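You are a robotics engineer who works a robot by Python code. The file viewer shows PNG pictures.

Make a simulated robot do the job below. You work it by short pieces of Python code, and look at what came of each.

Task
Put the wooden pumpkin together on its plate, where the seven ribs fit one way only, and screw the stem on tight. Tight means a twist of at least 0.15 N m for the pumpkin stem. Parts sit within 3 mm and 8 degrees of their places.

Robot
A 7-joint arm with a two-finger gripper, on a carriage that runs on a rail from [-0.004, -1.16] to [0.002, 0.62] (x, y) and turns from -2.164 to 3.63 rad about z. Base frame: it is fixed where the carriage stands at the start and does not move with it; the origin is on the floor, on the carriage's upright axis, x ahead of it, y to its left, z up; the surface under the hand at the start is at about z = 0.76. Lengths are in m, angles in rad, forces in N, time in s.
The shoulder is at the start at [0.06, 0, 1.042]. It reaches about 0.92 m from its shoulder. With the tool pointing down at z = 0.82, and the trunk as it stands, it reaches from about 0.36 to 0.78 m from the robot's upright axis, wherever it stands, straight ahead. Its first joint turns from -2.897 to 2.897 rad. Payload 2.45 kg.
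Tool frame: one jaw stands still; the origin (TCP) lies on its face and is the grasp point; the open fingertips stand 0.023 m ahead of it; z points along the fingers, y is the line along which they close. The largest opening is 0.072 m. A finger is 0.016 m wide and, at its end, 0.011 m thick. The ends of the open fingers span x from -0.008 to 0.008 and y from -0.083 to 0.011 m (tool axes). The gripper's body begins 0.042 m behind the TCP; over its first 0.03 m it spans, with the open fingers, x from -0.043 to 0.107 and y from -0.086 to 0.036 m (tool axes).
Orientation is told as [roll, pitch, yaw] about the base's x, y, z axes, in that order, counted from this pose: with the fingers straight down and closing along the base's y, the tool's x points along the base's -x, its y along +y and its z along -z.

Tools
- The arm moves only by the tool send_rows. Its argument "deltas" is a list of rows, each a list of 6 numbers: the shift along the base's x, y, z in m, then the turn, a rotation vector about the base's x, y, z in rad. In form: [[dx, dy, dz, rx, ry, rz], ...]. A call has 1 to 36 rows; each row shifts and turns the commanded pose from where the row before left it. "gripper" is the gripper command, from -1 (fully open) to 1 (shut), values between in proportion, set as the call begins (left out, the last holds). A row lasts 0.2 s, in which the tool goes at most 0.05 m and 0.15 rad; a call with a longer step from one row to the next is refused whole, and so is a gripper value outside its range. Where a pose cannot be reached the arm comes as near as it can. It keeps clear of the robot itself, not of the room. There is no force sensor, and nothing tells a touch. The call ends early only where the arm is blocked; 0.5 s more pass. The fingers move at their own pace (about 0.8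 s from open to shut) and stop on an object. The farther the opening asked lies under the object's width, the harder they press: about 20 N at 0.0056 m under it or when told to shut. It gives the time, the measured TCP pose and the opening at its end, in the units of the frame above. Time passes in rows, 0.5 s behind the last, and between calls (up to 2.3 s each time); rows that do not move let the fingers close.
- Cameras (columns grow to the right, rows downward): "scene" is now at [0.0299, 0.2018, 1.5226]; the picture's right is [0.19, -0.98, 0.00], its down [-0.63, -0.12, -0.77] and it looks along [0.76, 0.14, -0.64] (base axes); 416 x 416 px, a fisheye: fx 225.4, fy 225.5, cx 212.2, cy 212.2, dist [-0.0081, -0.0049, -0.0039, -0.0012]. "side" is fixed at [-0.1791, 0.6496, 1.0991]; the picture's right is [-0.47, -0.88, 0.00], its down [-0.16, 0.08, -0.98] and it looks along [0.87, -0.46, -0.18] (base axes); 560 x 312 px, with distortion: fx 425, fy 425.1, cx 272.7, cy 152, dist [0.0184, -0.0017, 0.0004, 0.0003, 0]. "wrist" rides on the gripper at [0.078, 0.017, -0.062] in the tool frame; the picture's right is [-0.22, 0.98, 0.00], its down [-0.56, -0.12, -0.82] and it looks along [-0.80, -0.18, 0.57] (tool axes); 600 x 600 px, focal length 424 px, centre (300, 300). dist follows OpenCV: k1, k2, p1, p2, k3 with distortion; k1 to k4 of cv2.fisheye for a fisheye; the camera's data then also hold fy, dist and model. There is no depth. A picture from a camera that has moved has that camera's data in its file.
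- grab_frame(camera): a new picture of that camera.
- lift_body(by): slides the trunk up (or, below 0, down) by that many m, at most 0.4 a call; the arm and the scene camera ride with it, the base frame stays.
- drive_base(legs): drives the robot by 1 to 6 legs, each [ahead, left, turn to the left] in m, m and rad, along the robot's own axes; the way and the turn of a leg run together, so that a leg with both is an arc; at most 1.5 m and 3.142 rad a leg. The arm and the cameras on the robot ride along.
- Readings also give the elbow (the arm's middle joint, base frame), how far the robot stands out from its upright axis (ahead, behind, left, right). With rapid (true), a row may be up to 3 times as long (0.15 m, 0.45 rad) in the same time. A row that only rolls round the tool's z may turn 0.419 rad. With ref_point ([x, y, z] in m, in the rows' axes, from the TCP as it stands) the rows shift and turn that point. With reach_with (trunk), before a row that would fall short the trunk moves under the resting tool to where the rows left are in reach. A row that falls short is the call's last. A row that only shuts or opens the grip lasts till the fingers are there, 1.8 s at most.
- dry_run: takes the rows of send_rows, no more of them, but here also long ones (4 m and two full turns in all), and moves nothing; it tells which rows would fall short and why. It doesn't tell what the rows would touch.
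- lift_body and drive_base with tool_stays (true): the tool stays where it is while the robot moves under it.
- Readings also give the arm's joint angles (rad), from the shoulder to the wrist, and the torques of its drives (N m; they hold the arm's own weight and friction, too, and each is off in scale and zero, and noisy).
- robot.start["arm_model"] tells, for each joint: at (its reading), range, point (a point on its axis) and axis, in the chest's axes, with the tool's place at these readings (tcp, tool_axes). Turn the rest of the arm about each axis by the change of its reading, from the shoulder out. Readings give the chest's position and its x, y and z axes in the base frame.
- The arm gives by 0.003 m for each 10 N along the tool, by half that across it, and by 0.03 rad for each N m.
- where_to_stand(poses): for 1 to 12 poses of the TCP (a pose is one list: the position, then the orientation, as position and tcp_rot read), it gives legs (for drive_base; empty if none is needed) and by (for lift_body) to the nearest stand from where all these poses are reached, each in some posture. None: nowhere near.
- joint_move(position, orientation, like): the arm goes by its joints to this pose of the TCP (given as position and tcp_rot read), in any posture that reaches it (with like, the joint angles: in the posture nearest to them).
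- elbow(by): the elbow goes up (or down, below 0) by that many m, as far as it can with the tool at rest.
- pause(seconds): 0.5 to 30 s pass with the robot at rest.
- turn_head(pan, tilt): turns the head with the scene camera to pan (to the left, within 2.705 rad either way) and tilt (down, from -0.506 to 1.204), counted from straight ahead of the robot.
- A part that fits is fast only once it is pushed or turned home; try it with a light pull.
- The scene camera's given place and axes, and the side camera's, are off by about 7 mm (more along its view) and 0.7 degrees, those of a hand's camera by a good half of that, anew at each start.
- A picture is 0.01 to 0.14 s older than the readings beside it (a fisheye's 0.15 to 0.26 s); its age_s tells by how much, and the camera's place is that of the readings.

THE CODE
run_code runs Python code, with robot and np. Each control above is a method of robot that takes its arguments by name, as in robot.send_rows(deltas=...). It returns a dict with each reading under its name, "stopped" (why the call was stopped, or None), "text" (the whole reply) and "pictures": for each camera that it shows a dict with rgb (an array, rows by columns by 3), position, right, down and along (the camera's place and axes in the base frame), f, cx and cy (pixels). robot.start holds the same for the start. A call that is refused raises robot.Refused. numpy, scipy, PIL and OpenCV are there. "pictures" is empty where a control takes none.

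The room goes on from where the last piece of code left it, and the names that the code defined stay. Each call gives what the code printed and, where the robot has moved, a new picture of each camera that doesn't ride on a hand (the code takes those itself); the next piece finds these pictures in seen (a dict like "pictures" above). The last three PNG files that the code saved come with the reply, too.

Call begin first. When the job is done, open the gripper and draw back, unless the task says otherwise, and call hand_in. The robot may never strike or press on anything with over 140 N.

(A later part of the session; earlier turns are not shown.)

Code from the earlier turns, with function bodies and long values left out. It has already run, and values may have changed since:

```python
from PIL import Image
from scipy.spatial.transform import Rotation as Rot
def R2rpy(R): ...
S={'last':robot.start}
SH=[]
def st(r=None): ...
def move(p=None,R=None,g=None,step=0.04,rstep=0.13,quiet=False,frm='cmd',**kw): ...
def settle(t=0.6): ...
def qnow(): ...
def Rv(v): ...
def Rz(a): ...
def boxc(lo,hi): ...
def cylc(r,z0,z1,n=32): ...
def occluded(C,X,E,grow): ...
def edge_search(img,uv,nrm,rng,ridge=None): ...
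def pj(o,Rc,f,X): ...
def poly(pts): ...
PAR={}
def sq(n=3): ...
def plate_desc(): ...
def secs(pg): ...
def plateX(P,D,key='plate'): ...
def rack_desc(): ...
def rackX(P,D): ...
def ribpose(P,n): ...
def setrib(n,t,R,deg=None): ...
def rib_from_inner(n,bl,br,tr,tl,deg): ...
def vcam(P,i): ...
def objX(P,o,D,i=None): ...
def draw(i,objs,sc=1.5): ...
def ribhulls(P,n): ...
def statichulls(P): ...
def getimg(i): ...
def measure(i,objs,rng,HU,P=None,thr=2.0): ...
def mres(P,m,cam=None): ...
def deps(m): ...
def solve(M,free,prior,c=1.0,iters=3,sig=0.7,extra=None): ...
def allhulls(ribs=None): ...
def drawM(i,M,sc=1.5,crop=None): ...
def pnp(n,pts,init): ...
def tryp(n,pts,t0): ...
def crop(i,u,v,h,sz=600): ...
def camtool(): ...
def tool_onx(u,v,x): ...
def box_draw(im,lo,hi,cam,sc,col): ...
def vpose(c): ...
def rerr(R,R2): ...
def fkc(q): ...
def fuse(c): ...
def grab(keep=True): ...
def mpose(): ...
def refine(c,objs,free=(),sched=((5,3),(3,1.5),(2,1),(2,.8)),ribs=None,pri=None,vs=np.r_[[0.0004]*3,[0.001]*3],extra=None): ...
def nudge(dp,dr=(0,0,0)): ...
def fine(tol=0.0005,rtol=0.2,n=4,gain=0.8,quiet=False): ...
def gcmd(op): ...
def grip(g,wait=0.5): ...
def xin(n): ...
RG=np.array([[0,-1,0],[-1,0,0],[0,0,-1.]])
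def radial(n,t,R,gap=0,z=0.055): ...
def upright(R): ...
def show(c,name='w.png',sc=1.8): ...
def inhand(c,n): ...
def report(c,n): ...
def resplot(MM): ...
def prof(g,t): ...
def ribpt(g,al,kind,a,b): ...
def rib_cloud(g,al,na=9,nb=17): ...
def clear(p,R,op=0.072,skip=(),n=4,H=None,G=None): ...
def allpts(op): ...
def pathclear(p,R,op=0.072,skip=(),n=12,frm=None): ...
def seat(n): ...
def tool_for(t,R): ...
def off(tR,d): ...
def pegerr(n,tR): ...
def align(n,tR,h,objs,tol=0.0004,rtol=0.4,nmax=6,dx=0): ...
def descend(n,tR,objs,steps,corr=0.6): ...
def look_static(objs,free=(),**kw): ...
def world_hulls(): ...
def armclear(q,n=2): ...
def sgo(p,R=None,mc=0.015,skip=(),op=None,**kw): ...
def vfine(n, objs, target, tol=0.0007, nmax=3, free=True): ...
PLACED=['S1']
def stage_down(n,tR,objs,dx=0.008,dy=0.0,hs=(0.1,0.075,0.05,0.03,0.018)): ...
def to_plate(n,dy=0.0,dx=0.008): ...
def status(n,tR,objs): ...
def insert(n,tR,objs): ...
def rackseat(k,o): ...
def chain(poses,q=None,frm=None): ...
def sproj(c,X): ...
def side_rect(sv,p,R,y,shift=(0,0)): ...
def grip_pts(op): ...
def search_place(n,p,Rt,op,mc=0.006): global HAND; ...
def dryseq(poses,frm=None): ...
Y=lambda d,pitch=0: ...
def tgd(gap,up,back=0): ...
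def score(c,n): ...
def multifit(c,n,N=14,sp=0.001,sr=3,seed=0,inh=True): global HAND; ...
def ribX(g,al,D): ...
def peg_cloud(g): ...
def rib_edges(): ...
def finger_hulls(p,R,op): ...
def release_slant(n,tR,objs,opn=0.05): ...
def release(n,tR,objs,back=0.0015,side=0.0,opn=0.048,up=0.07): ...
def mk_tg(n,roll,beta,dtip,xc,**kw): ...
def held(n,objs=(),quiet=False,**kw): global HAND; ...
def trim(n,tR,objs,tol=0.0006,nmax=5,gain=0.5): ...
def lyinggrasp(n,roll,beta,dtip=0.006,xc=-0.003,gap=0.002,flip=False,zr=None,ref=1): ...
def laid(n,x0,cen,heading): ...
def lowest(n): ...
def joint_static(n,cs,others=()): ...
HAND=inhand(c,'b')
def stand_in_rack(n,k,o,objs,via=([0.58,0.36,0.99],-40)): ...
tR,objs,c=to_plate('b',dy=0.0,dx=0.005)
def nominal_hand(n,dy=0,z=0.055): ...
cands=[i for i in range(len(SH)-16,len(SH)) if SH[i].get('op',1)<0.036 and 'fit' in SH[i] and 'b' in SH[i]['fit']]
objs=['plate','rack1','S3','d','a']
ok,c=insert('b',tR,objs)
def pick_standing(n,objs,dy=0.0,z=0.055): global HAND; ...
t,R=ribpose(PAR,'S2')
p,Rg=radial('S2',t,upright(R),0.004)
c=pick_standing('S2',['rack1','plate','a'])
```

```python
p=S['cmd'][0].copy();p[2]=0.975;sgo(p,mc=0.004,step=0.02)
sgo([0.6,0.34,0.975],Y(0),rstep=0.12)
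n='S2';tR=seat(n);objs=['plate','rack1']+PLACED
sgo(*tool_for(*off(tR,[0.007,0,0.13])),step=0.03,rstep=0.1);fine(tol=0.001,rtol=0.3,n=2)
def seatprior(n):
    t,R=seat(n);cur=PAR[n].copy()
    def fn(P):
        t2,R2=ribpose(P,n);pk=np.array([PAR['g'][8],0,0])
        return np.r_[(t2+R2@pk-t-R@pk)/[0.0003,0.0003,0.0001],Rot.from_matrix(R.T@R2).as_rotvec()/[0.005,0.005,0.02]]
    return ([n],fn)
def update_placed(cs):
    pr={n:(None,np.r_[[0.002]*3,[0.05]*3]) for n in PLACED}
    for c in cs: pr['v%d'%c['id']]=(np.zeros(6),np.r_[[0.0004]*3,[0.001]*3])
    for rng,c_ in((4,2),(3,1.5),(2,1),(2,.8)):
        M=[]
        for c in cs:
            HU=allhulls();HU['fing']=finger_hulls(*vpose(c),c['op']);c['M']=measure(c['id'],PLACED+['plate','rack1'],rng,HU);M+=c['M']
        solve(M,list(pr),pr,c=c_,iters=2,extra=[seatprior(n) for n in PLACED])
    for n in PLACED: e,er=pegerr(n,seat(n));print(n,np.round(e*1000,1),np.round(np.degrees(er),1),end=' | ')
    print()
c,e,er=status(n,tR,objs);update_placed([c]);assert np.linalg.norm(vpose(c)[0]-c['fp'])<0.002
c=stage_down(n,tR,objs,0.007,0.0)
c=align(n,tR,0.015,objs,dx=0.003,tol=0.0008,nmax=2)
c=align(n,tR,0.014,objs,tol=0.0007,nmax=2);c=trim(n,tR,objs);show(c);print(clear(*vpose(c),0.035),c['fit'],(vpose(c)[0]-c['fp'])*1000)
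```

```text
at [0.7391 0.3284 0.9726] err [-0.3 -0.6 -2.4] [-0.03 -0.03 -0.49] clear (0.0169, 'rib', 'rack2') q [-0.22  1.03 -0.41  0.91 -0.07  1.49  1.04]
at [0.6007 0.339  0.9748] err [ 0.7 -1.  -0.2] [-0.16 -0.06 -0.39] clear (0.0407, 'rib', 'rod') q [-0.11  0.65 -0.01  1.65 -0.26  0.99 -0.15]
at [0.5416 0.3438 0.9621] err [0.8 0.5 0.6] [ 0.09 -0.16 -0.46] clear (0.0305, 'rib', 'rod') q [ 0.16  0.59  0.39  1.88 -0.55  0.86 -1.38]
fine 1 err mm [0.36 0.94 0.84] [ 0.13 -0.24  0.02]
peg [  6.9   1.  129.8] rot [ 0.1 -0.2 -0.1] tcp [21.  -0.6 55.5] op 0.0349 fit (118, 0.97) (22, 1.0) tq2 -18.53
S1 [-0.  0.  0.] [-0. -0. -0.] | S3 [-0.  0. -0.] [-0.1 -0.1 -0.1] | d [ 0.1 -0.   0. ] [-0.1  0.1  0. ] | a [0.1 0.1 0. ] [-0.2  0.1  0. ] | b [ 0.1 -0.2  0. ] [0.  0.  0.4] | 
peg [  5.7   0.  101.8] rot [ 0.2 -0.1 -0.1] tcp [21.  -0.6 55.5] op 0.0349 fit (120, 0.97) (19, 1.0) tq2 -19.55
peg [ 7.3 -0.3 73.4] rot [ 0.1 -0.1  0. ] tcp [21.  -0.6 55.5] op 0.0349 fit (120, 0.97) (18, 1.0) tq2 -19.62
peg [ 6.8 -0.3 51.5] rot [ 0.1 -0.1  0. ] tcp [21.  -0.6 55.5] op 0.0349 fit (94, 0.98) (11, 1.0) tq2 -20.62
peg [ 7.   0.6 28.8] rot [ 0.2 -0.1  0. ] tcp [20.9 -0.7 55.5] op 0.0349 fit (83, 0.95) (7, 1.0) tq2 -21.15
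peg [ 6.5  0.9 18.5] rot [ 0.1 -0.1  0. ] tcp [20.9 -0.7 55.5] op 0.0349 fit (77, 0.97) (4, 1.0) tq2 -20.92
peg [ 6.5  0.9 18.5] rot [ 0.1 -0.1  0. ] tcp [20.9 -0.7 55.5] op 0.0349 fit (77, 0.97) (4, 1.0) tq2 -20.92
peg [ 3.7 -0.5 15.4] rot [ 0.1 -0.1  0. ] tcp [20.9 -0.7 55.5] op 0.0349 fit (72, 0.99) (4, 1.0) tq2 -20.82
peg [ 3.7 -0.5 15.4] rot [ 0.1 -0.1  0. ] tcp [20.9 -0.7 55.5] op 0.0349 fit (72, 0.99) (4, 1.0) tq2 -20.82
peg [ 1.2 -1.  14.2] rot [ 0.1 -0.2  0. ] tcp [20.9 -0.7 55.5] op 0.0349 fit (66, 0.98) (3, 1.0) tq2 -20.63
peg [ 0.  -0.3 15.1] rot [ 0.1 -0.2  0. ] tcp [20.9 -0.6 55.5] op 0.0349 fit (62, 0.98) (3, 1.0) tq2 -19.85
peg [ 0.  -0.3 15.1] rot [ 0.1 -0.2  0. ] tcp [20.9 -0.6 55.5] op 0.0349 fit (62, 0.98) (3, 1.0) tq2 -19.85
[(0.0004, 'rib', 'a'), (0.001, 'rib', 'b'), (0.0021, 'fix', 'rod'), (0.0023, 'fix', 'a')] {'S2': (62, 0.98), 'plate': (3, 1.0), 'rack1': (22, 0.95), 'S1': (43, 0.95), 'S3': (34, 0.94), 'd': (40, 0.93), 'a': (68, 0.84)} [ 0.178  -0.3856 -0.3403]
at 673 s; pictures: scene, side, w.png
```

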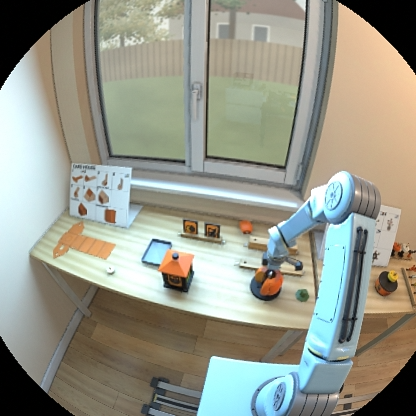

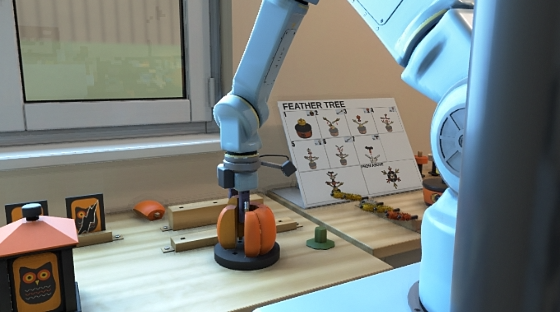

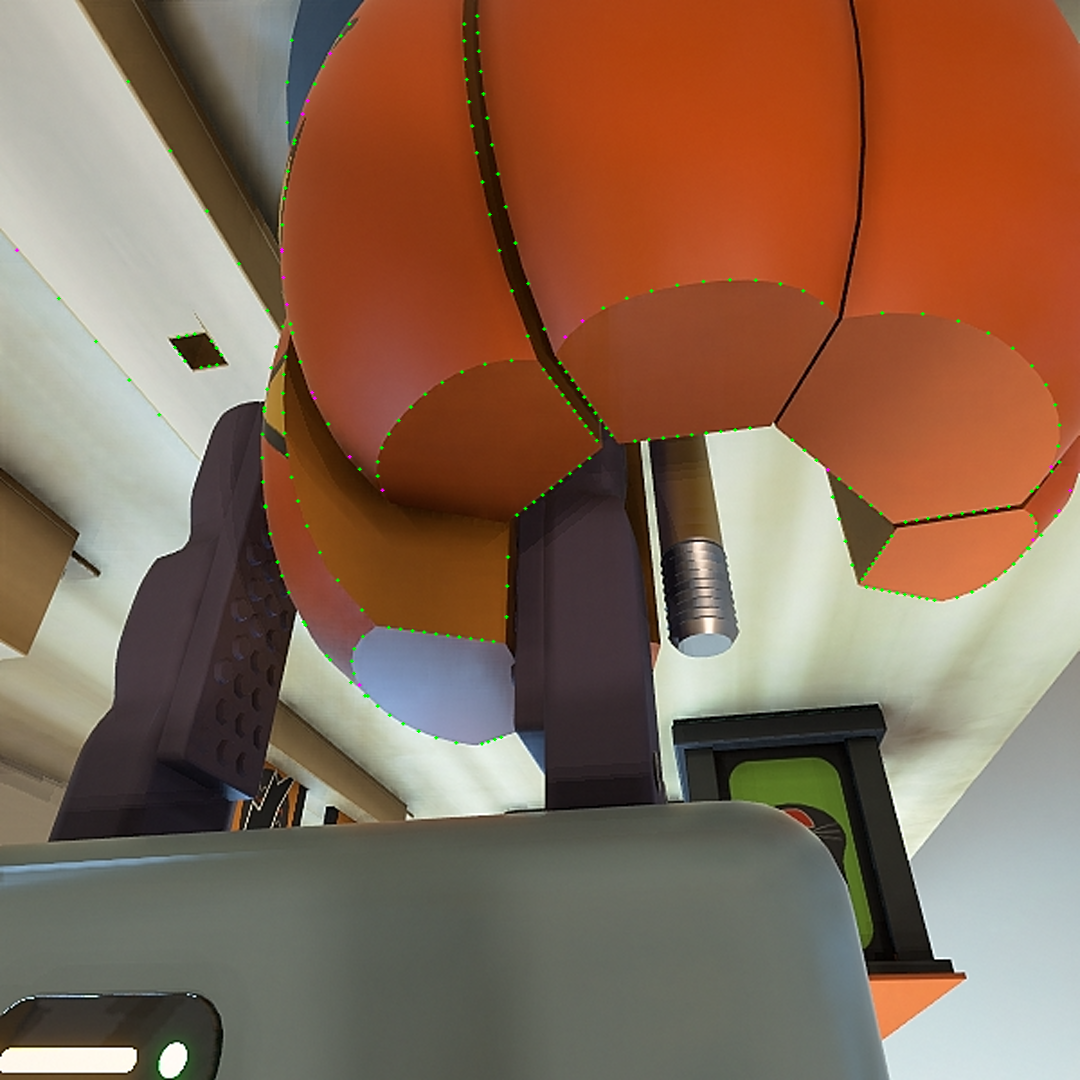

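```python
ok,c=insert('S2',tR,objs);print(ok)
if ok: c=release('S2',tR,objs,back=0.0007);PLACED.append('S2');S['H0']=None;setrib('S2',*tR);update_placed([c])
show(c)
```

```text
peg [-0.  -0.2 13.3] rot [ 0.1 -0.1  0.1] tcp [20.9 -0.6 55.5] op 0.0349 fit (60, 0.98) (3, 1.0) tq2 -20.66
peg [ 0.  -0.2 11.2] rot [ 0.1 -0.2  0.1] tcp [20.9 -0.6 55.5] op 0.0349 fit (58, 0.98) (3, 1.0) tq2 -20.56
peg [ 0.1 -0.1  9.1] rot [ 0.1 -0.2  0.1] tcp [20.9 -0.6 55.5] op 0.0349 fit (56, 0.98) (4, 1.0) tq2 -20.86
peg [ 0.2 -0.2  4.7] rot [ 0.1 -0.2  0.1] tcp [20.9 -0.6 55.5] op 0.0349 fit (50, 0.98) (4, 1.0) tq2 -21.32
peg [ 0.  -0.3  2.4] rot [ 0.1 -0.3  0.1] tcp [20.9 -0.6 55.5] op 0.0349 fit (43, 0.95) (4, 0.75) tq2 -21.2
peg [ 0.1  0.5 -0. ] rot [ 0.1 -0.3  0. ] tcp [20.9 -0.6 55.5] op 0.0349 fit (25, 0.96) (4, 0.0) tq2 -19.91
True
opening 0.0481
gap 0.68 peg err [-0.05  0.51  0.12] [ 0.05 -0.21  1.32] [(-0.0, 'fix', 'S2'), (0.0011, 'fix', 'rod'), (0.0028, 'fix', 'a')]
after: peg err [ 0.13 -0.21 -0.41] [-0.42 -0.05 -1.04] {'S2': (37, 0.97), 'plate': (8, 1.0), 'rack1': (50, 0.84), 'S1': (36, 1.0), 'S3': (48, 1.0), 'd': (55, 0.96), 'a': (68, 0.97), 'b': (8, 1.0)}
S1 [-0. -0.  0.] [0.  0.  0.2] | S3 [-0.   0.1 -0. ] [-0.1 -0.1  0. ] | d [0.2 0.1 0. ] [-0.1 -0.   0.4] | a [0.1 0.4 0.1] [ 0.   0.2 -0. ] | b [ 0.1 -0.1  0. ] [0.1 0.1 0.1] | S2 [-0. -0. -0.] [-0.1 -0.1 -0.1] |
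at 686 s; pictures: scene, side, w.png
```

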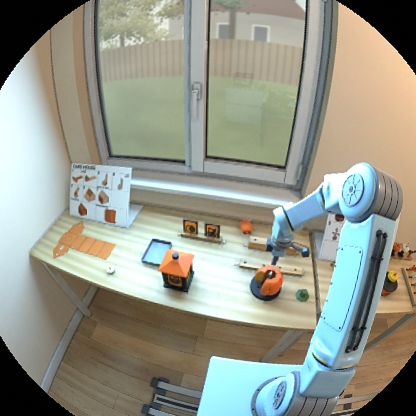

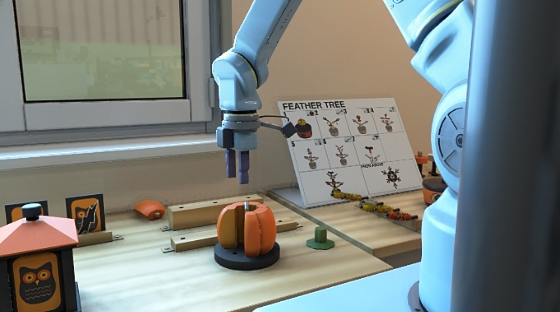

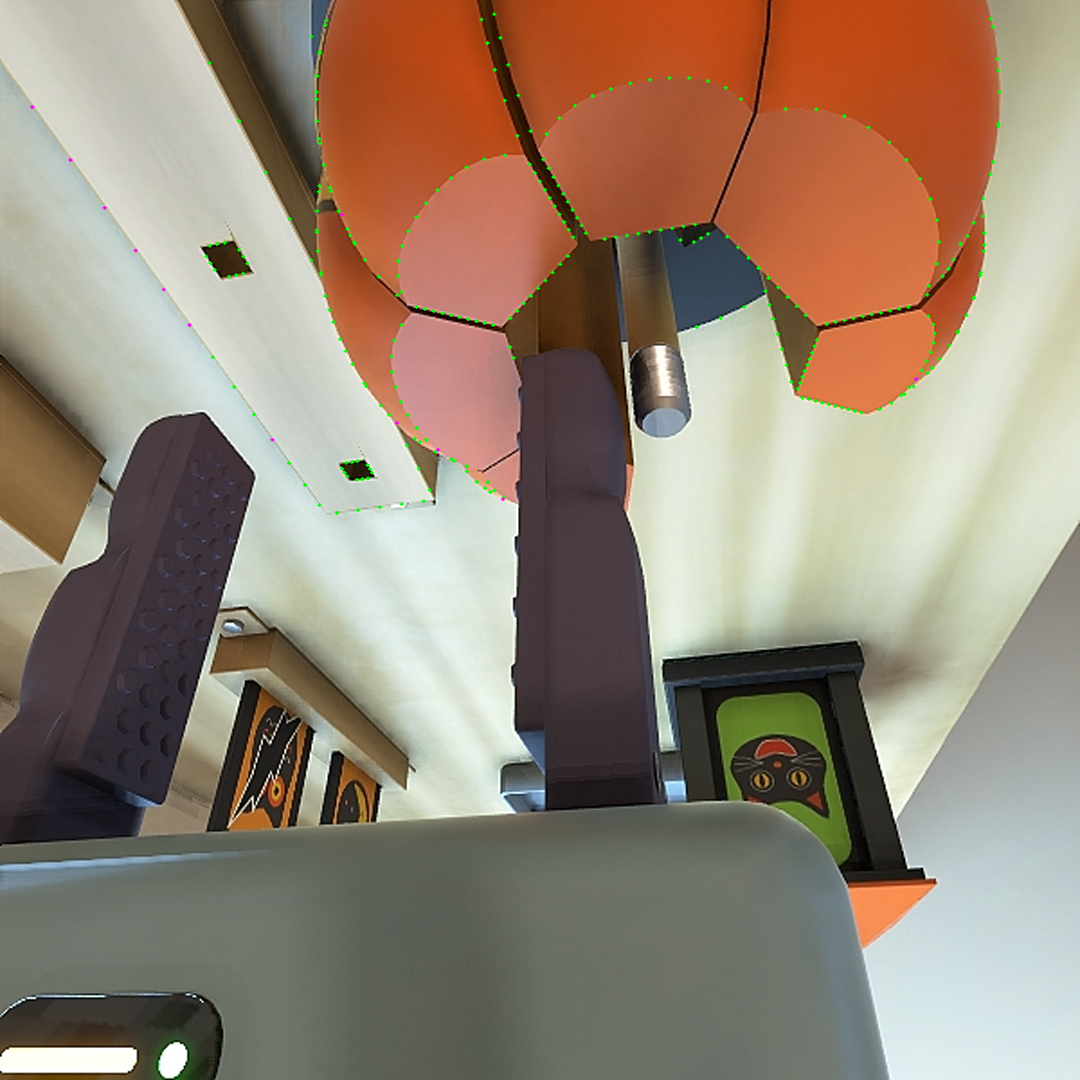

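```python
qq=qnow()
for flip in(False,True):
    for beta in((105,110,115,120) if not flip else (135,140,145,150)):
        p,Rt,c1,c2,r1,r2=lyinggrasp('c',0,np.radians(beta),dtip=0.009,xc=0,zr=0.035,flip=flip,gap=0.005)
        yaw=np.degrees(R2rpy(Rt)[2])
        for yw in([yaw] if not flip else [yaw%360,yaw%360-360]):
            rt=[([0.6,0.42,0.98],Y(yw/2)),([0.66,0.43,0.97],Y(yw)),(p+[-0.08,-0.02,0.1],Rt),(p,Rt)]
            qs,e=chain(rt);print(flip,beta,round(yw),clear(p,Rt,0.072,skip=('c',),n=3),'ik',round(e,4),np.round(qs[-1],2),armclear(qs[-1],1))
print(c1,c2)
```

```text
False 105 15 [(0.001, 'body', 'sill'), (0.0057, 'wrist', 'sill'), (0.0125, 'fix', 'table')] ik 0.0113 [-0.23  1.5   0.21  0.38 -0.55  1.17 -0.26] [(0.0205, 'arm', 'sill')]
False 110 15 [(0.0019, 'body', 'sill'), (0.012, 'fix', 'table'), (0.012, 'mov', 'table')] ik 0.0 [-0.26  1.47  0.02  0.46 -0.3   1.01 -0.24] [(0.0219, 'arm', 'sill')]
False 115 15 [(0.0104, 'body', 'sill'), (0.0117, 'fix', 'table'), (0.0117, 'mov', 'table')] ik 0.0 [-0.26  1.38  0.03  0.69 -0.25  0.74 -0.15] [(0.036, 'arm', 'sill')]
False 120 15 [(0.0114, 'fix', 'table'), (0.0114, 'mov', 'table'), (0.0184, 'cam', 'rack2')] ik 0.0 [-0.25  1.33  0.03  0.83 -0.21  0.53 -0.07] [(0.0502, 'arm', 'sill')]
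True 135 195 [(0.0, 'cam', 'sill'), (0.0021, 'body', 'rack2'), (0.011, 'fix', 'table')] ik 0.0217 [ 0.24  1.49  0.98  1.08 -2.08  0.58 -2.25] [(0.0544, 'arm', 'rack2')]
True 135 -165 [(0.0, 'cam', 'sill'), (0.0021, 'body', 'rack2'), (0.011, 'fix', 'table')] ik 0.0 [-0.2   1.28 -0.09  1.08  1.58  0.13  1.5 ] [(0.0544, 'arm', 'rack2')]
True 140 195 [(0.0, 'body', 'rack2'), (0.0, 'cam', 'sill'), (0.0091, 'wrist', 'rack2')] ik 0.0217 [ 0.26  1.5   0.98  1.14 -2.35  0.55 -2.  ] [(0.0423, 'arm', 'rack2')]
True 140 -165 [(0.0, 'body', 'rack2'), (0.0, 'cam', 'sill'), (0.0091, 'wrist', 'rack2')] ik 0.0 [-0.34  1.31 -0.38  1.14  2.14  0.35  1.07] [(0.0423, 'arm', 'rack2')]
True 145 195 [(0.0, 'body', 'rack2'), (0.0, 'cam', 'sill'), (0.0003, 'wrist', 'rack2')] ik 0.0217 [ 0.29  1.53  1.01  1.18 -2.62  0.57 -1.81] [(0.0305, 'arm', 'rack2')]
True 145 -165 [(0.0, 'body', 'rack2'), (0.0, 'cam', 'sill'), (0.0003, 'wrist', 'rack2')] ik 0.0 [-0.41  1.34 -0.52  1.18  2.38  0.5   0.9 ] [(0.0305, 'arm', 'rack2')]
True 150 195 [(0.0, 'body', 'rack2'), (0.0, 'wrist', 'rack2'), (0.005, 'cam', 'sill')] ik 0.0217 [ 0.35  1.64  1.2   1.2  -2.81  0.65 -1.9 ] [(0.0209, 'arm', 'rack2')]
True 150 -165 [(0.0, 'body', 'rack2'), (0.0, 'wrist', 'rack2'), (0.005, 'cam', 'sill')] ik 0.0 [-0.45  1.38 -0.59  1.21  2.54  0.63  0.76] [(0.0192, 'arm', 'rack2')]
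[ 0.    -0.005  0.014] [ 0.0001 -0.0649  0.014 ]
at 686 s; pictures: none, as the robot has not moved
```

```python
tgc=mk_tg('c',0,120,0.011,0.0)
sgo(S['cmd'][0]+[0,0,0.04],mc=0.01);sgo([0.62,0.42,0.98],Y(15),g=-1)
p,R=tgc(0.006,0.04,0.1);print(p);sgo(p,R,rstep=0.1);print(dryseq([tgc(0.006,0.02,0.03),tgc(0.006,0)]))
sgo(*tgc(0.006,0.02,0.03),mc=0.008,step=0.015);fine(tol=0.0012,n=2)
c0=PAR['c'].copy();c=look_static(['c'],['c']);print(c['fit'],(PAR['c']-c0)[:3]*1000,rerr(Rv(PAR['c'][3:]),Rv(c0[3:])));show(c);PAR['c']=c0.copy();print(clear(*vpose(c),0.072));st()
```

```text
at [0.5325 0.3429 0.9605] err [-0.2 -0.6  0.1] [-0.09 -0.03 -0.02] clear (0.0326, 'fix', 'rod') q [ 0.16  0.58  0.4   1.91 -0.55  0.84 -1.37]
at [0.6196 0.4209 0.9801] err [-0.4  0.9  0.1] [-0.04 -0.12  0.11] clear (0.0671, 'mov', 'rod') q [-0.2   0.71  0.06  1.5  -0.35  1.09 -0.27]
[0.7678 0.4789 0.9193]
at [0.7676 0.4794 0.9226] err [-0.2  0.5  3.3] [-0.16 -0.17  0.01] clear (0.033, 'mov', 'sill') q [-0.25  0.98  0.04  1.21 -0.23  0.5  -0.03]
every row is in reach
at [0.7999 0.4886 0.8385] err [-1.7  0.7 -0.1] [-0.15 -0.18  0.03] clear (0.0135, 'body', 'sill') q [-0.26  1.2   0.04  0.99 -0.23  0.5  -0.04]
fine 1 err mm [-0.22  0.26 -0.47] [-0.15 -0.17  0.01]
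{'c': (99, 0.95)} [0.4127 0.4288 0.1595] [-0.42  0.13 -0.08]
[(0.0139, 'body', 'sill'), (0.0293, 'fix', 'c'), (0.0294, 'mov', 'c'), (0.0304, 'body', 'c')]
t 695.6 p [0.8022, 0.4877, 0.8385] rpy [-0.004, -0.524, 0.261] open 0.072 q [-0.253, 1.204, 0.038, 0.983, -0.229, 0.501, -0.038] tq [-0.87, -28.2, -0.62, -7.65, -0.19, -0.75, -0.11]
at 696 s; pictures: scene, side, w.png
```

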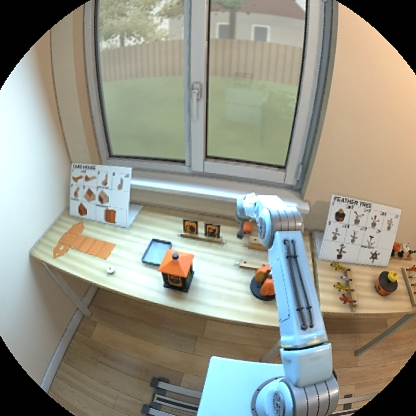

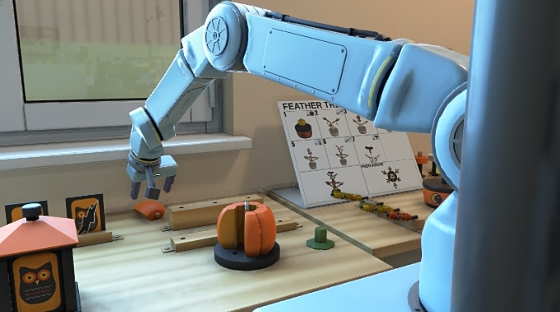

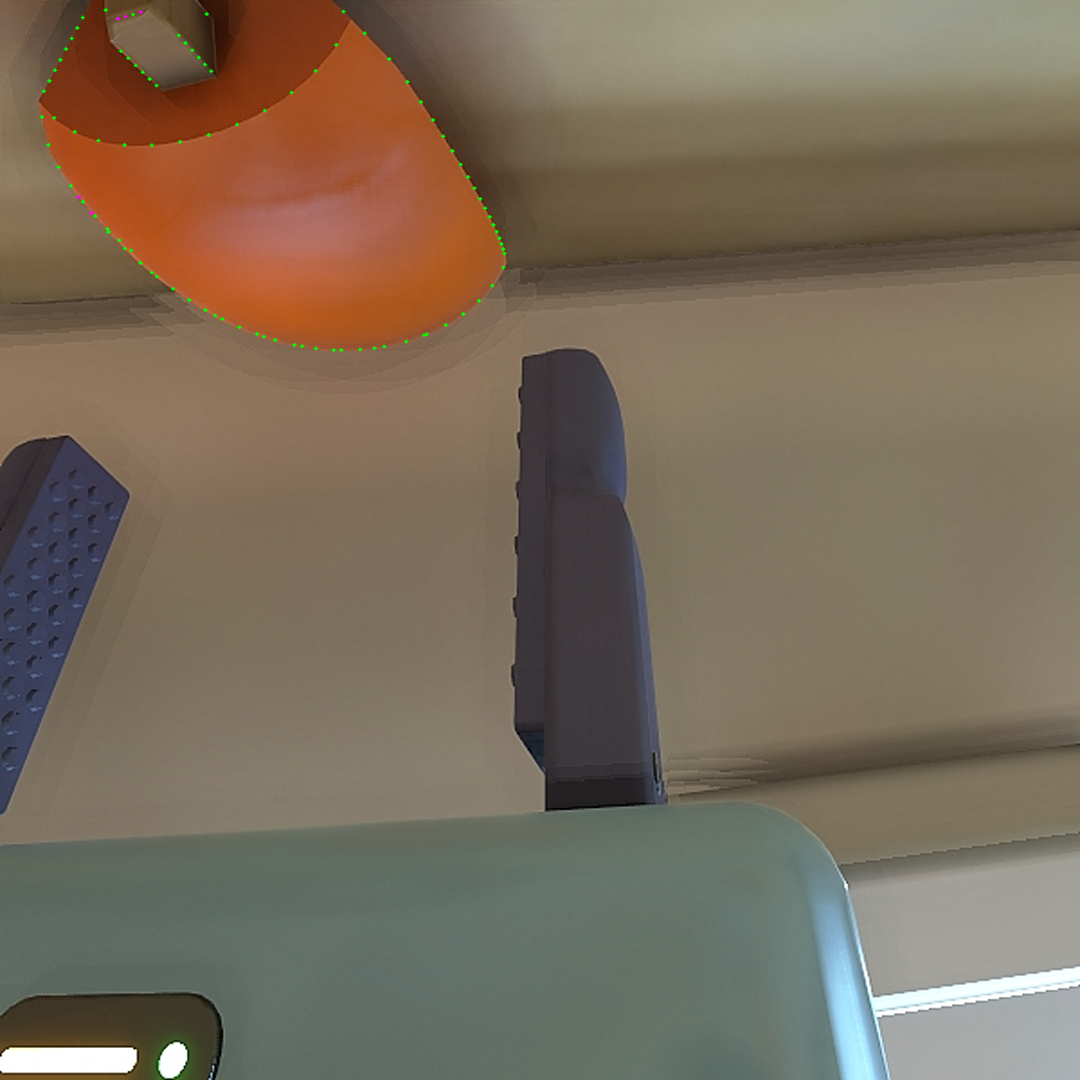

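```python
sgo(*tgc(0.006,0.002),mc=0.003,step=0.006)
c=vfine('c',[],lambda:tgc(0.0008,0.0),tol=0.0009,nmax=3,free=False)
print(clear(*vpose(c),0.072,n=5));report(c,'c')
grip(gcmd(0.065));grip(1)
HAND=inhand(c,'c');S['held']='c';c=held('c',sched=((10,6),(6,3),(3,1.5),(2,1)))
move(S['cmd'][0]+[-0.006,-0.002,0.015],step=0.004,quiet=True);settle()
c=held('c',sched=((8,4),(5,3),(3,1.5),(2,1)));multifit(c,'c',N=6);show(c);print(lowest('c'))
```

```text
at [0.8165 0.4932 0.7961] err [0.5 1.6 1.5] [-0.13 -0.2   0.01] clear (0.0049, 'fix', 'c') q [-0.26  1.33  0.04  0.82 -0.23  0.54 -0.05]
 tool err (tool axes) [-2.25  6.22 -1.68] [-0.13 -0.17  0.05] {'c': (118, 0.92)}
 tool err (tool axes) [0.45 0.52 0.2 ] [0.28 0.41 0.06] {'c': (137, 0.91)}
[(0.0012, 'fix', 'c'), (0.0085, 'mov', 'c'), (0.0087, 'mov', 'table'), (0.0093, 'fix', 'table'), (0.0146, 'cam', 'rack2')]
c tcp in rib mm [ 52.3  -31.29  28.71] xin 19.14 rot vs radial [90.71 90.38 52.79] peg tip in tool [ 43.88 -31.33  -3.31] {'c': (137, 0.91)}
opening 0.065
opening 0.0585
c tcp in rib mm [ 52.71 -29.36  28.69] xin 19.14 rot vs radial [91.19 90.05 53.07] peg tip in tool [ 43.94 -29.56  -3.17] {'c': (135, 0.9)}
c tcp in rib mm [ 52.43 -29.19  29.03] xin 19.14 rot vs radial [90.88 89.89 52.79] peg tip in tool [ 44.05 -29.51  -3.25] {'c': (134, 0.93)}
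109.4 [0. 0. 0.] [0. 0. 0.]
109.4 [ 0. -0. -0.] [ 0. -0. -0.]
109.4 [ 0. -0. -0.] [ 0.  0. -0.]
81.6 [-0.2  0.4  0.1] [-0.81 -0.08 -0.36]
61.2 [-0.6 -1.7 -1.7] [-0.55 -2.15  1.71]
c tcp in rib mm [ 52.43 -29.19  29.03] xin 19.14 rot vs radial [90.89 89.89 52.78] peg tip in tool [ 44.04 -29.51  -3.25] {'c': (134, 0.93)}
0.7751708815271113
at 704 s; pictures: scene, side, w.png
```

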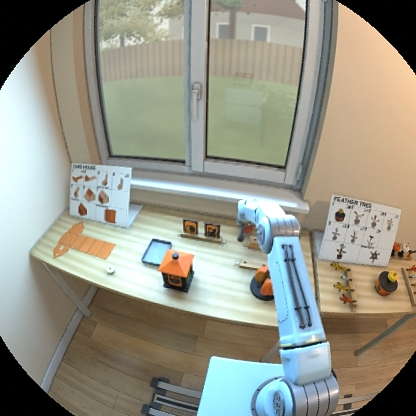

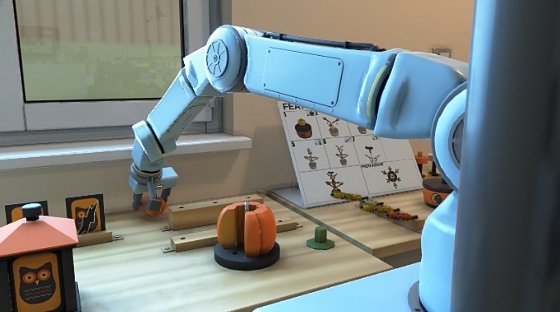

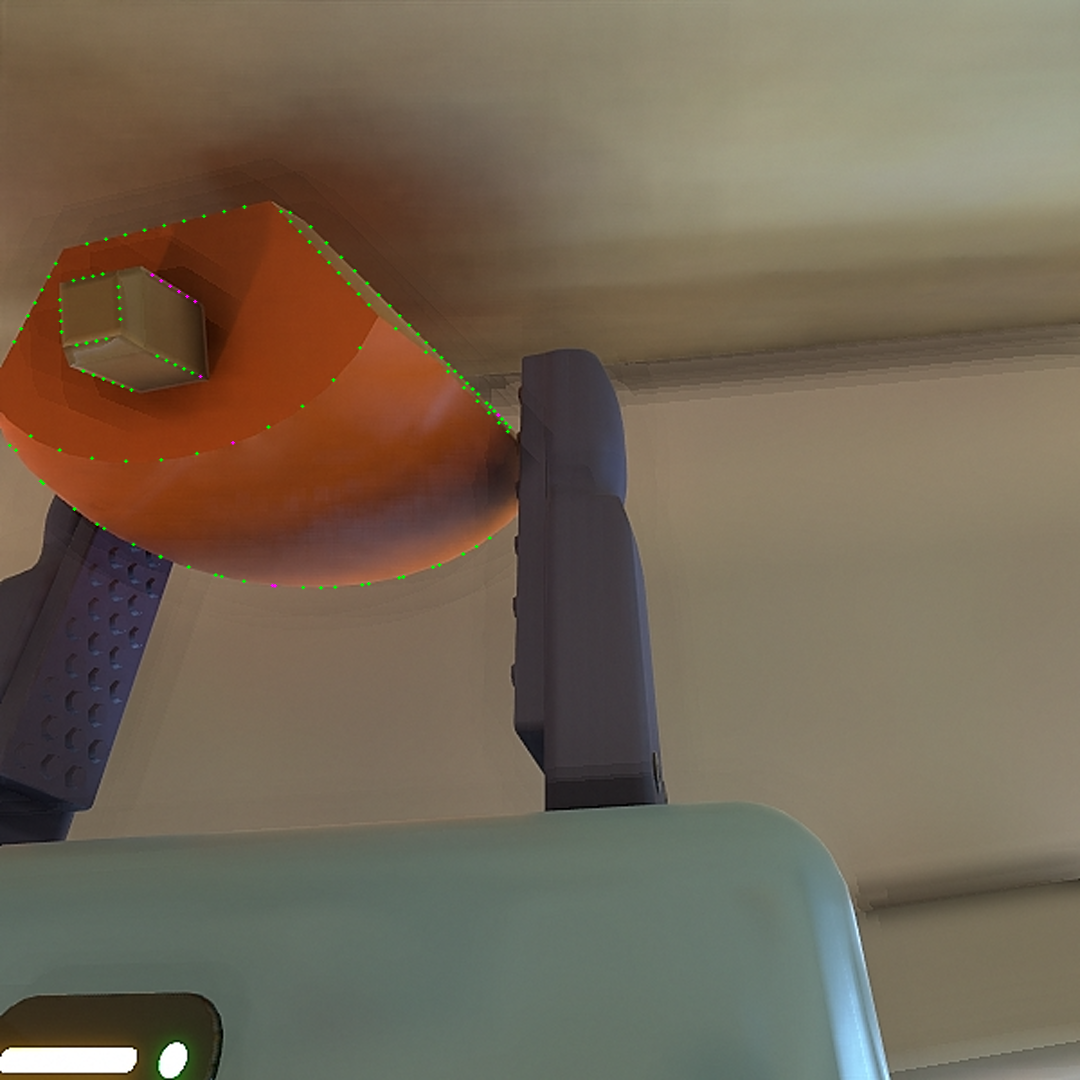

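```python
sgo(S['cmd'][0]+[-0.04,-0.005,0.04],mc=0.008,step=0.012);sgo(S['cmd'][0]+[-0.06,-0.01,0.1],mc=0.012,step=0.025)
c=held('c');keep=PAR['c'].copy();Hk=HAND
for cen,hd in[((0.50,0.495),-35),((0.50,0.505),-20),((0.51,0.51),-10),((0.52,0.51),0),((0.55,0.52),-10),((0.5,0.5),20)]:
    tl=laid('c',c0,cen,hd);p,R=tool_for(*tl);qs,e=chain([(p+[0,0,0.17],R),(p,R)])
    print(cen,hd,clear(p,R,0.072,skip=(('rib','table'),('mov','table'),('fix','table')),n=2),round(e,4),np.round(qs[-1],2),armclear(qs[-1],1))
    setrib('c',*tl);S['held']=None;p2,R2=lyinggrasp('c',0,np.radians(45),dtip=0.01,xc=0,zr=0.035,gap=0.005)[:2];print('   slant',clear(p2,R2,0.072,skip=('c','table'),n=2));S['held']='c'
S['held']=None
p2,R2=lyinggrasp('c',0,np.radians(45),dtip=0.01,xc=0,zr=0.035,gap=0.0)[:2];print(clear(p2,R2,0.072,n=5))
for k,o,pp,Rp,cl in search_place('c',p2,R2,0.072): print(k,o,np.round(Rp[:,2],2),cl)
PAR['c']=keep;S['held']='c';HAND=Hk
```

```text
at [0.7711 0.4787 0.8485] err [ 0.1 -1.4  1.3] [-0.04 -0.04 -0.03] clear (0.0106, 'rib', 'rack2') q [-0.25  1.1   0.04  1.18 -0.2   0.39 -0.  ]
at [0.7112 0.4671 0.9472] err [ 0.3 -3.  -0. ] [-0.05 -0.   -0.03] clear (0.0187, 'rib', 'rack2') q [-0.26  0.81  0.03  1.49 -0.19  0.38  0.01]
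c tcp in rib mm [ 52.43 -29.23  28.99] xin 19.14 rot vs radial [90.86 89.95 52.78] peg tip in tool [ 44.03 -29.52  -3.24] {'c': (134, 0.94)}
(0.5, 0.495) -35 [(0.0, 'cam', 'lantern'), (0.0138, 'cam', 'roof')] 0.0 [-1.11  1.07 -0.63  1.92  0.2   0.19  1.14] [(0.0236, 'arm', 'roof')]
   slant [(0.0135, 'body', 'b'), (0.0273, 'body', 'plate')]
(0.5, 0.505) -20 [(0.0133, 'cam', 'lantern'), (0.0139, 'cam', 'roof')] 0.0 [-1.08  1.02 -0.55  1.99  0.18 -0.01  1.01] [(0.0301, 'arm', 'roof')]
   slant [(0.0309, 'body', 'b'), (0.0326, 'body', 'rack1')]
(0.51, 0.51) -10 [(0.0229, 'cam', 'roof'), (0.0253, 'cam', 'lantern')] 0.0 [-1.01  0.99 -0.49  2.01  0.16 -0.13  0.89] [(0.0373, 'arm', 'lantern')]
   slant [(0.0311, 'body', 'roof'), (0.0356, 'mov', 'b')]
(0.52, 0.51) 0 [(0.0328, 'mov', 'b'), (0.0379, 'body', 'plate')] 0.0 [-0.92  0.96 -0.4   2.03  0.13 -0.24  0.75] [(0.049, 'arm', 'roof')]
   slant [(0.0238, 'wrist', 'cards'), (0.0305, 'body', 'rack1')]
(0.55, 0.52) -10 [(0.0091, 'cam', 'lantern'), (0.0146, 'cam', 'roof')] 0.0 [-0.95  1.02 -0.48  1.87  0.1  -0.02  0.86] [(0.03, 'arm', 'roof')]
   slant [(0.0084, 'wrist', 'cards'), (0.0261, 'cam', 'roof')]
(0.5, 0.5) 20 [(0.0332, 'mov', 'plate'), (0.039, 'cam', 'table')] 0.0 [-0.7   0.89 -0.18  2.18  0.1  -0.49  0.44] [(0.0813, 'arm', 'roof')]
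   slant [(0.0236, 'wrist', 'roof'), (0.0295, 'cam', 'roof')]
[(0.0004, 'fix', 'c'), (0.0097, 'mov', 'c'), (0.0105, 'fix', 'table'), (0.0105, 'mov', 'table'), (0.0262, 'body', 'c')]
0 0 [-0.71  0.   -0.71] [(0.021, 'cam', 'rack2'), (0.0222, 'fix', 'rack1')]
0 1 [-0.   -0.71 -0.71] [(0.0122, 'body', 'a'), (0.0164, 'cam', 'rack1')]
0 3 [ 0.    0.71 -0.71] [(0.0064, 'cam', 'feathers'), (0.0246, 'fix', 'rack1')]
1 3 [ 0.    0.71 -0.71] [(0.0116, 'cam', 'stem'), (0.0196, 'fix', 'a')]
3 1 [-0.   -0.71 -0.71] [(0.0128, 'rib', 'tab1'), (0.0237, 'cam', 'cardrack')]
at 708 s; pictures: scene, side
```

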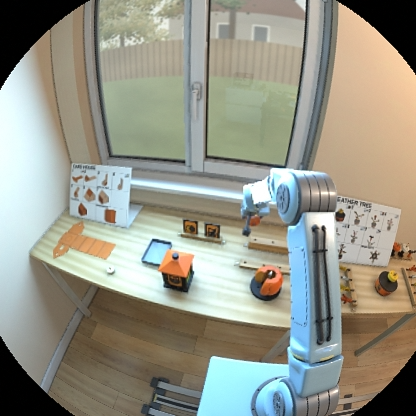

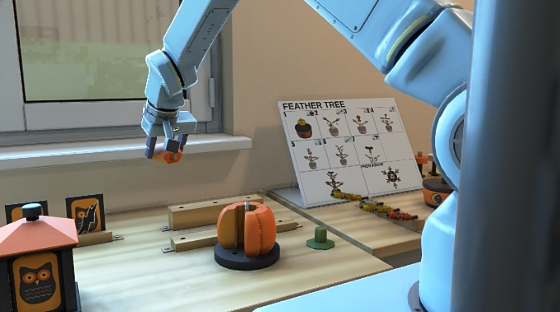

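```python
tl=laid('c',c0,(0.51,0.505),5);pl,Rl=tool_for(*tl);print(dryseq([(pl+[0,0,0.17],Rl),(pl,Rl)]))
sgo(pl+[0,0,0.17],Rl,step=0.02);print(armclear(qnow()),S['last']['elbow'])
sgo(pl+[0,0,0.04],Rl,step=0.015);fine(tol=0.001,n=2);print(armclear(qnow()))
sgo(pl+[0,0,0.007],Rl,step=0.006,mc=0.003);fine(tol=0.0008,n=1)
for k in range(5):
    c=held('c',['rack1','plate','b'],quiet=True);z=lowest('c');print('lowest',round(z,4),np.round(np.degrees(np.arcsin(ribpose(PAR,'c')[1][2])),1),c['fit'],c['tq'][1])
    if z<0.7594: break
    nudge([0,0,-min(0.003,z-0.7586)])
S['cmd']=vpose(c);show(c)
```

```text
every row is in reach
at [0.5015 0.534  0.9635] err [1.  0.5 1.2] [-0.21  0.15 -0.23] clear (0.0703, 'body', 'rod') q [-0.98  0.55 -0.49  2.09 -0.03  0.12  0.52]
[(0.1761, 'arm', 'roof'), (0.194, 'arm', 'rod')] [0.2074, 0.4708, 1.3698]
at [0.5003 0.5342 0.8344] err [-0.2  0.7  2.1] [-0.3   0.11 -0.27] clear (0.0346, 'body', 'roof') q [-0.9   0.84 -0.38  2.11  0.11 -0.22  0.64]
fine 2 err mm [ 0.67 -0.93 -0.13] [0.28 0.18 0.26]
[(0.0883, 'arm', 'roof'), (0.0888, 'arm', 'lantern')]
at [0.5007 0.5329 0.7991] err [ 0.2 -0.6 -0.2] [0.22 0.27 0.33] clear (0.0069, 'rib', 'table') q [-0.86  0.92 -0.34  2.09  0.13 -0.31  0.66]
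fine 1 err mm [0.54 0.21 0.77] [ 0.15 -0.11 -0.03]
lowest 0.7666 [89.8 -0.2  0.1] {'c': (132, 0.95)} -20.47
lowest 0.7637 [89.7 -0.3  0. ] {'c': (133, 0.95)} -20.65
lowest 0.76 [89.7 -0.3 -0. ] {'c': (133, 0.96)} -20.75
lowest 0.7592 [89.8 -0.2  0.1] {'c': (132, 0.95)} -19.86
at 722 s; pictures: scene, side, w.png
```

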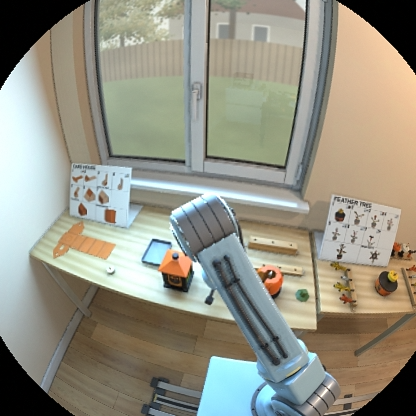

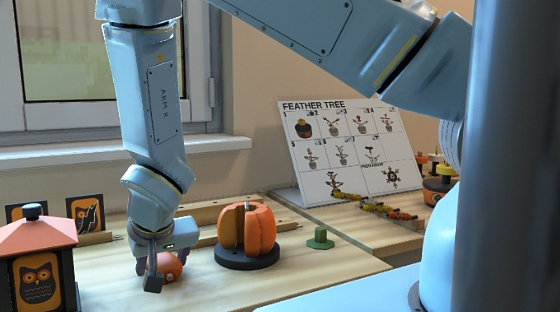

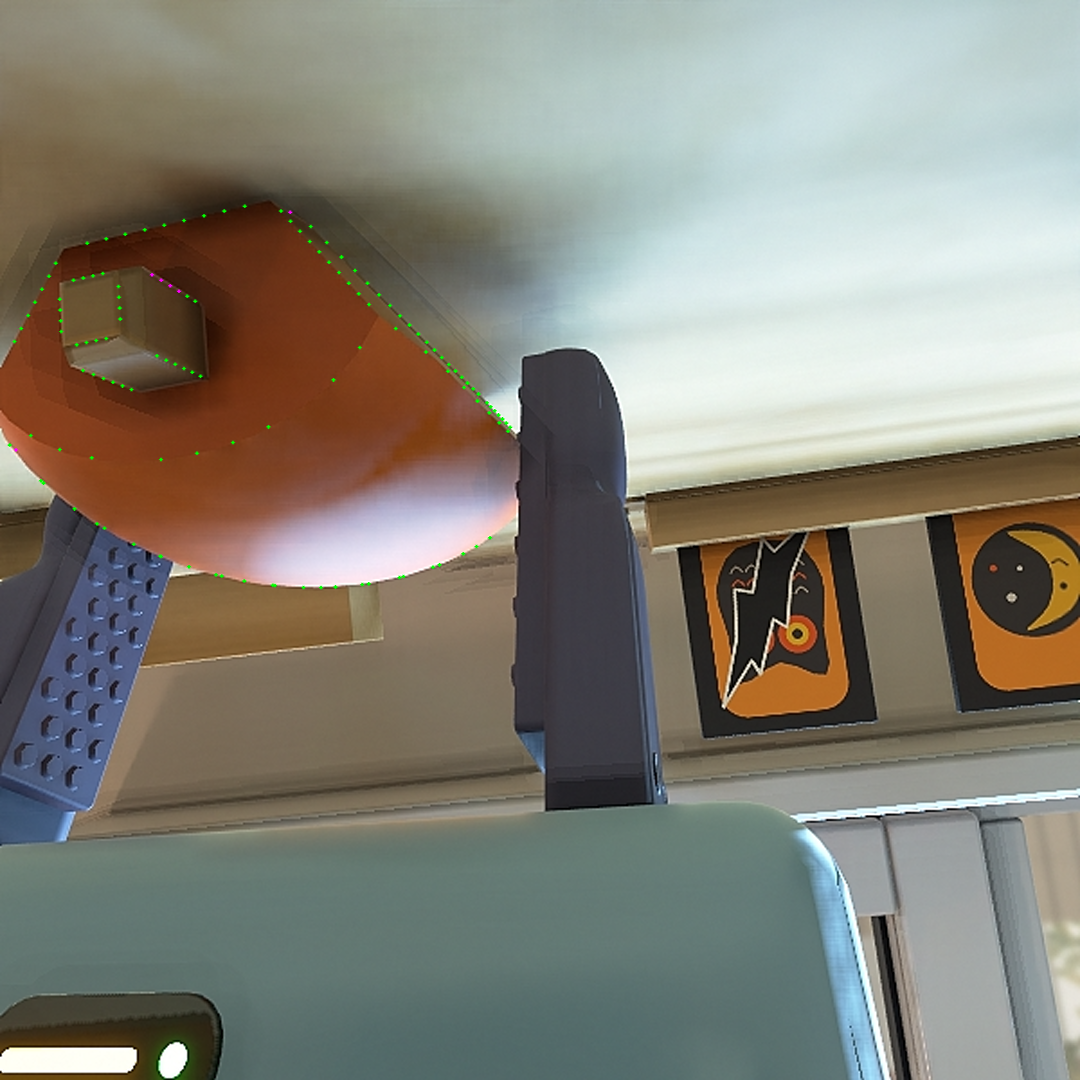

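```python
grip(-1);S['held']=None
p,R=S['cmd'];move(p+R[:,1]*0.005,quiet=True);settle()
c1=look_static(['c'],['c'])
move(S['cmd'][0]+[0,0,0.04],step=0.008,quiet=True);settle()
sgo([0.52,0.52,0.95],step=0.025,mc=0.008);sgo([0.54,0.51,0.96],Y(5),rstep=0.1)
tgc=mk_tg('c',0,45,0.011,0.0)
sgo(*tgc(0.006,0.15),rstep=0.1);sgo(*tgc(0.006,0.035,0.02),mc=0.008,step=0.02);fine(tol=0.001,n=2)
c2=look_static(['c','rack1','plate'],['c']);joint_static('c',[c1,c2],['rack1','plate']);show(c2)
```

```text
opening 0.0718
at [0.5195 0.5173 0.9502] err [-0.5 -2.7  0.2] [-0.03  0.02 -0.06] clear (0.0295, 'fix', 'c') q [-0.88  0.58 -0.43  2.08 -0.01  0.07  0.48]
at [0.5405 0.5095 0.9605] err [ 0.5 -0.5  0.5] [ 0.17  0.27 -0.14] clear (0.0567, 'mov', 'rod') q [-0.48  0.65 -0.06  1.7  -0.19  0.93  0.07]
at [0.5161 0.5394 0.9399] err [ 0.7 -2.  -0.4] [ 0.06 -0.19 -0.39] clear (0.0602, 'mov', 'rod') q [-0.38  0.99  0.08  1.22 -0.47  2.04 -0.35]
at [0.5284 0.5414 0.8385] err [-1.  -1.  -0.9] [-0.   -0.1   0.15] clear (0.03, 'mov', 'c') q [-0.39  1.19  0.07  1.13 -0.42  1.91 -0.32]
fine 2 err mm [0.22 0.78 0.05] [-0.   -0.06 -0.31]
c [0.4744 0.5007 0.7401] lowest 0.7592 tilt [89.5 -0.2  0.5] [('c', 122, 0.84), ('c', 88, 0.95), ('rack1', 11, 1.0)] [array([ 0.2, -0.2, -0.3]), array([-0.2,  0.1,  0.4])]
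at 738 s; pictures: scene, side, w.png
```

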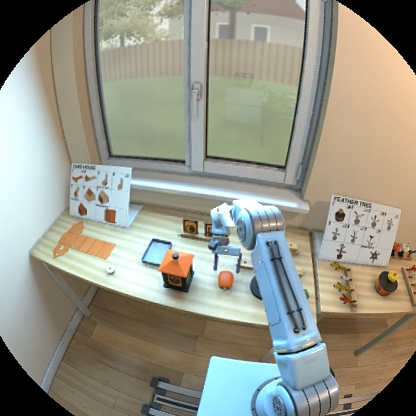

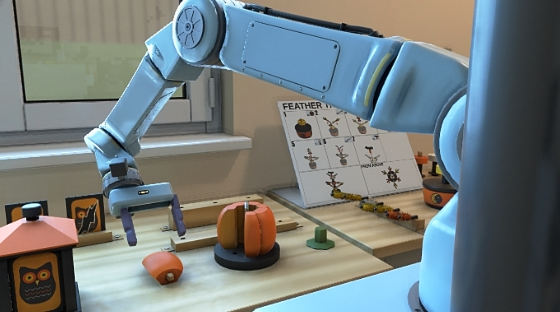

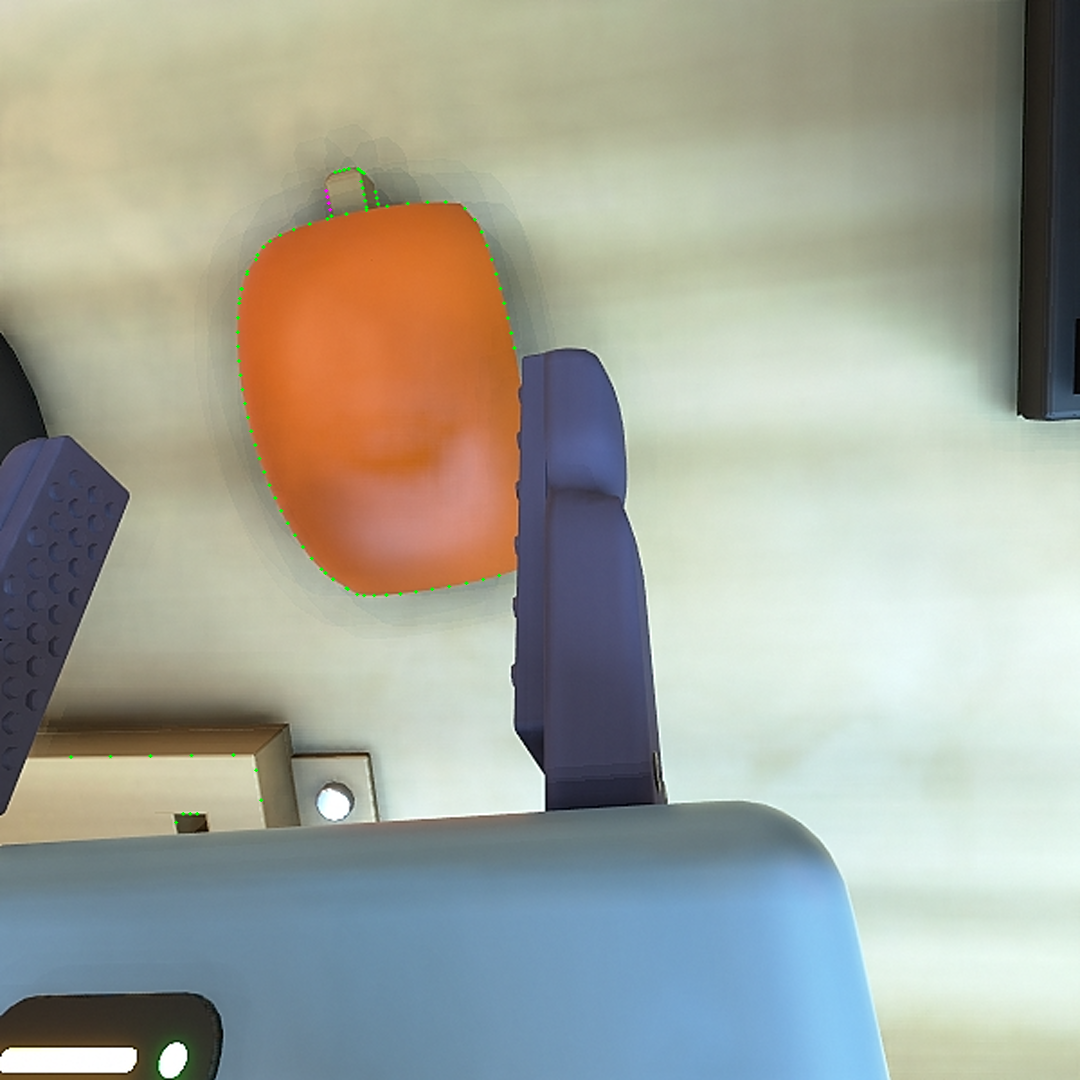

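```python
t,R=ribpose(PAR,'c');m=t+R@[0.04,0,0.036];hd=np.arctan2(R[1,2],R[0,2]);Rf=Rz(hd)@np.c_[[0,0,1.],[0,-1,0],[1,0,0]];tf=m-Rf@[0.04,0,0.036];tf[2]=0.759-xin('c');setrib('c',tf,Rf)
sgo(*tgc(0.006,0.002),mc=0.003,step=0.006)
c=vfine('c',['rack1'],lambda:tgc(0.0006,0.0),tol=0.0009,nmax=3,free=False)
print(clear(*vpose(c),0.072,n=4));report(c,'c');cpre=c;Hpre=inhand(c,'c')
grip(gcmd(0.065));grip(1)
HAND=(Hpre[0]+[0,0.0015,0],Hpre[1]);S['held']='c';c=held('c',sched=((8,4),(5,3),(3,1.5),(2,1)));cg=c
move(S['cmd'][0]+[0,0,0.02],step=0.004,quiet=True);settle()
c=held('c',sched=((8,4),(5,3),(3,1.5),(2,1)));multifit(c,'c',N=6,sr=2);show(c);print(lowest('c'))
```

```text
at [0.5154 0.541  0.7936] err [1.4 0.7 0.9] [ 0.09 -0.15 -0.09] clear (0.0045, 'mov', 'c') q [-0.4   1.25  0.07  1.15 -0.37  1.8  -0.29]
 tool err (tool axes) [ 0.86  5.76 -2.78] [ 0.11 -0.12 -0.04] {'c': (118, 0.93)}
 tool err (tool axes) [ 0.27  1.52 -0.23] [-0.08  0.38 -0.07] {'c': (104, 0.93)}
 tool err (tool axes) [-0.7   0.03  0.66] [ 0.08 -0.12 -0.09] {'c': (102, 0.95)}
 tool err (tool axes) [-0.68  0.08  0.67] [ 0.08 -0.12 -0.09] {'c': (102, 0.93)}
[(0.0008, 'fix', 'c'), (0.0087, 'mov', 'table'), (0.0088, 'fix', 'table'), (0.0092, 'mov', 'c')]
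c tcp in rib mm [ 49.84 -30.63  43.49] xin 19.14 rot vs radial [35.36 35.19 84.92] peg tip in tool [ 26.97 -30.73  50.11] {'c': (102, 0.93)}
opening 0.0649
opening 0.0585
c tcp in rib mm [ 50.82 -29.37  43.65] xin 19.14 rot vs radial [34.88 34.99 85.06] peg tip in tool [ 26.04 -29.3   51.2 ] {'c': (89, 0.96)}
c tcp in rib mm [ 50.76 -29.35  43.62] xin 19.14 rot vs radial [35.07 35.04 84.96] peg tip in tool [ 26.16 -29.36  51.04] {'c': (90, 0.98)}
73.9 [-0. -0.  0.] [0. 0. 0.]
73.9 [-0. -0.  0.] [0. 0. 0.]
73.9 [ 0. -0.  0.] [0. 0. 0.]
73.9 [-0. -0.  0.] [-0. -0.  0.]
73.9 [ 0. -0.  0.] [0. 0. 0.]
c tcp in rib mm [ 50.72 -29.36  43.61] xin 19.14 rot vs radial [35.08 35.07 84.9 ] peg tip in tool [ 26.19 -29.36  51.  ] {'c': (90, 0.98)}
0.7798237159951816
at 748 s; pictures: scene, side, w.png
```

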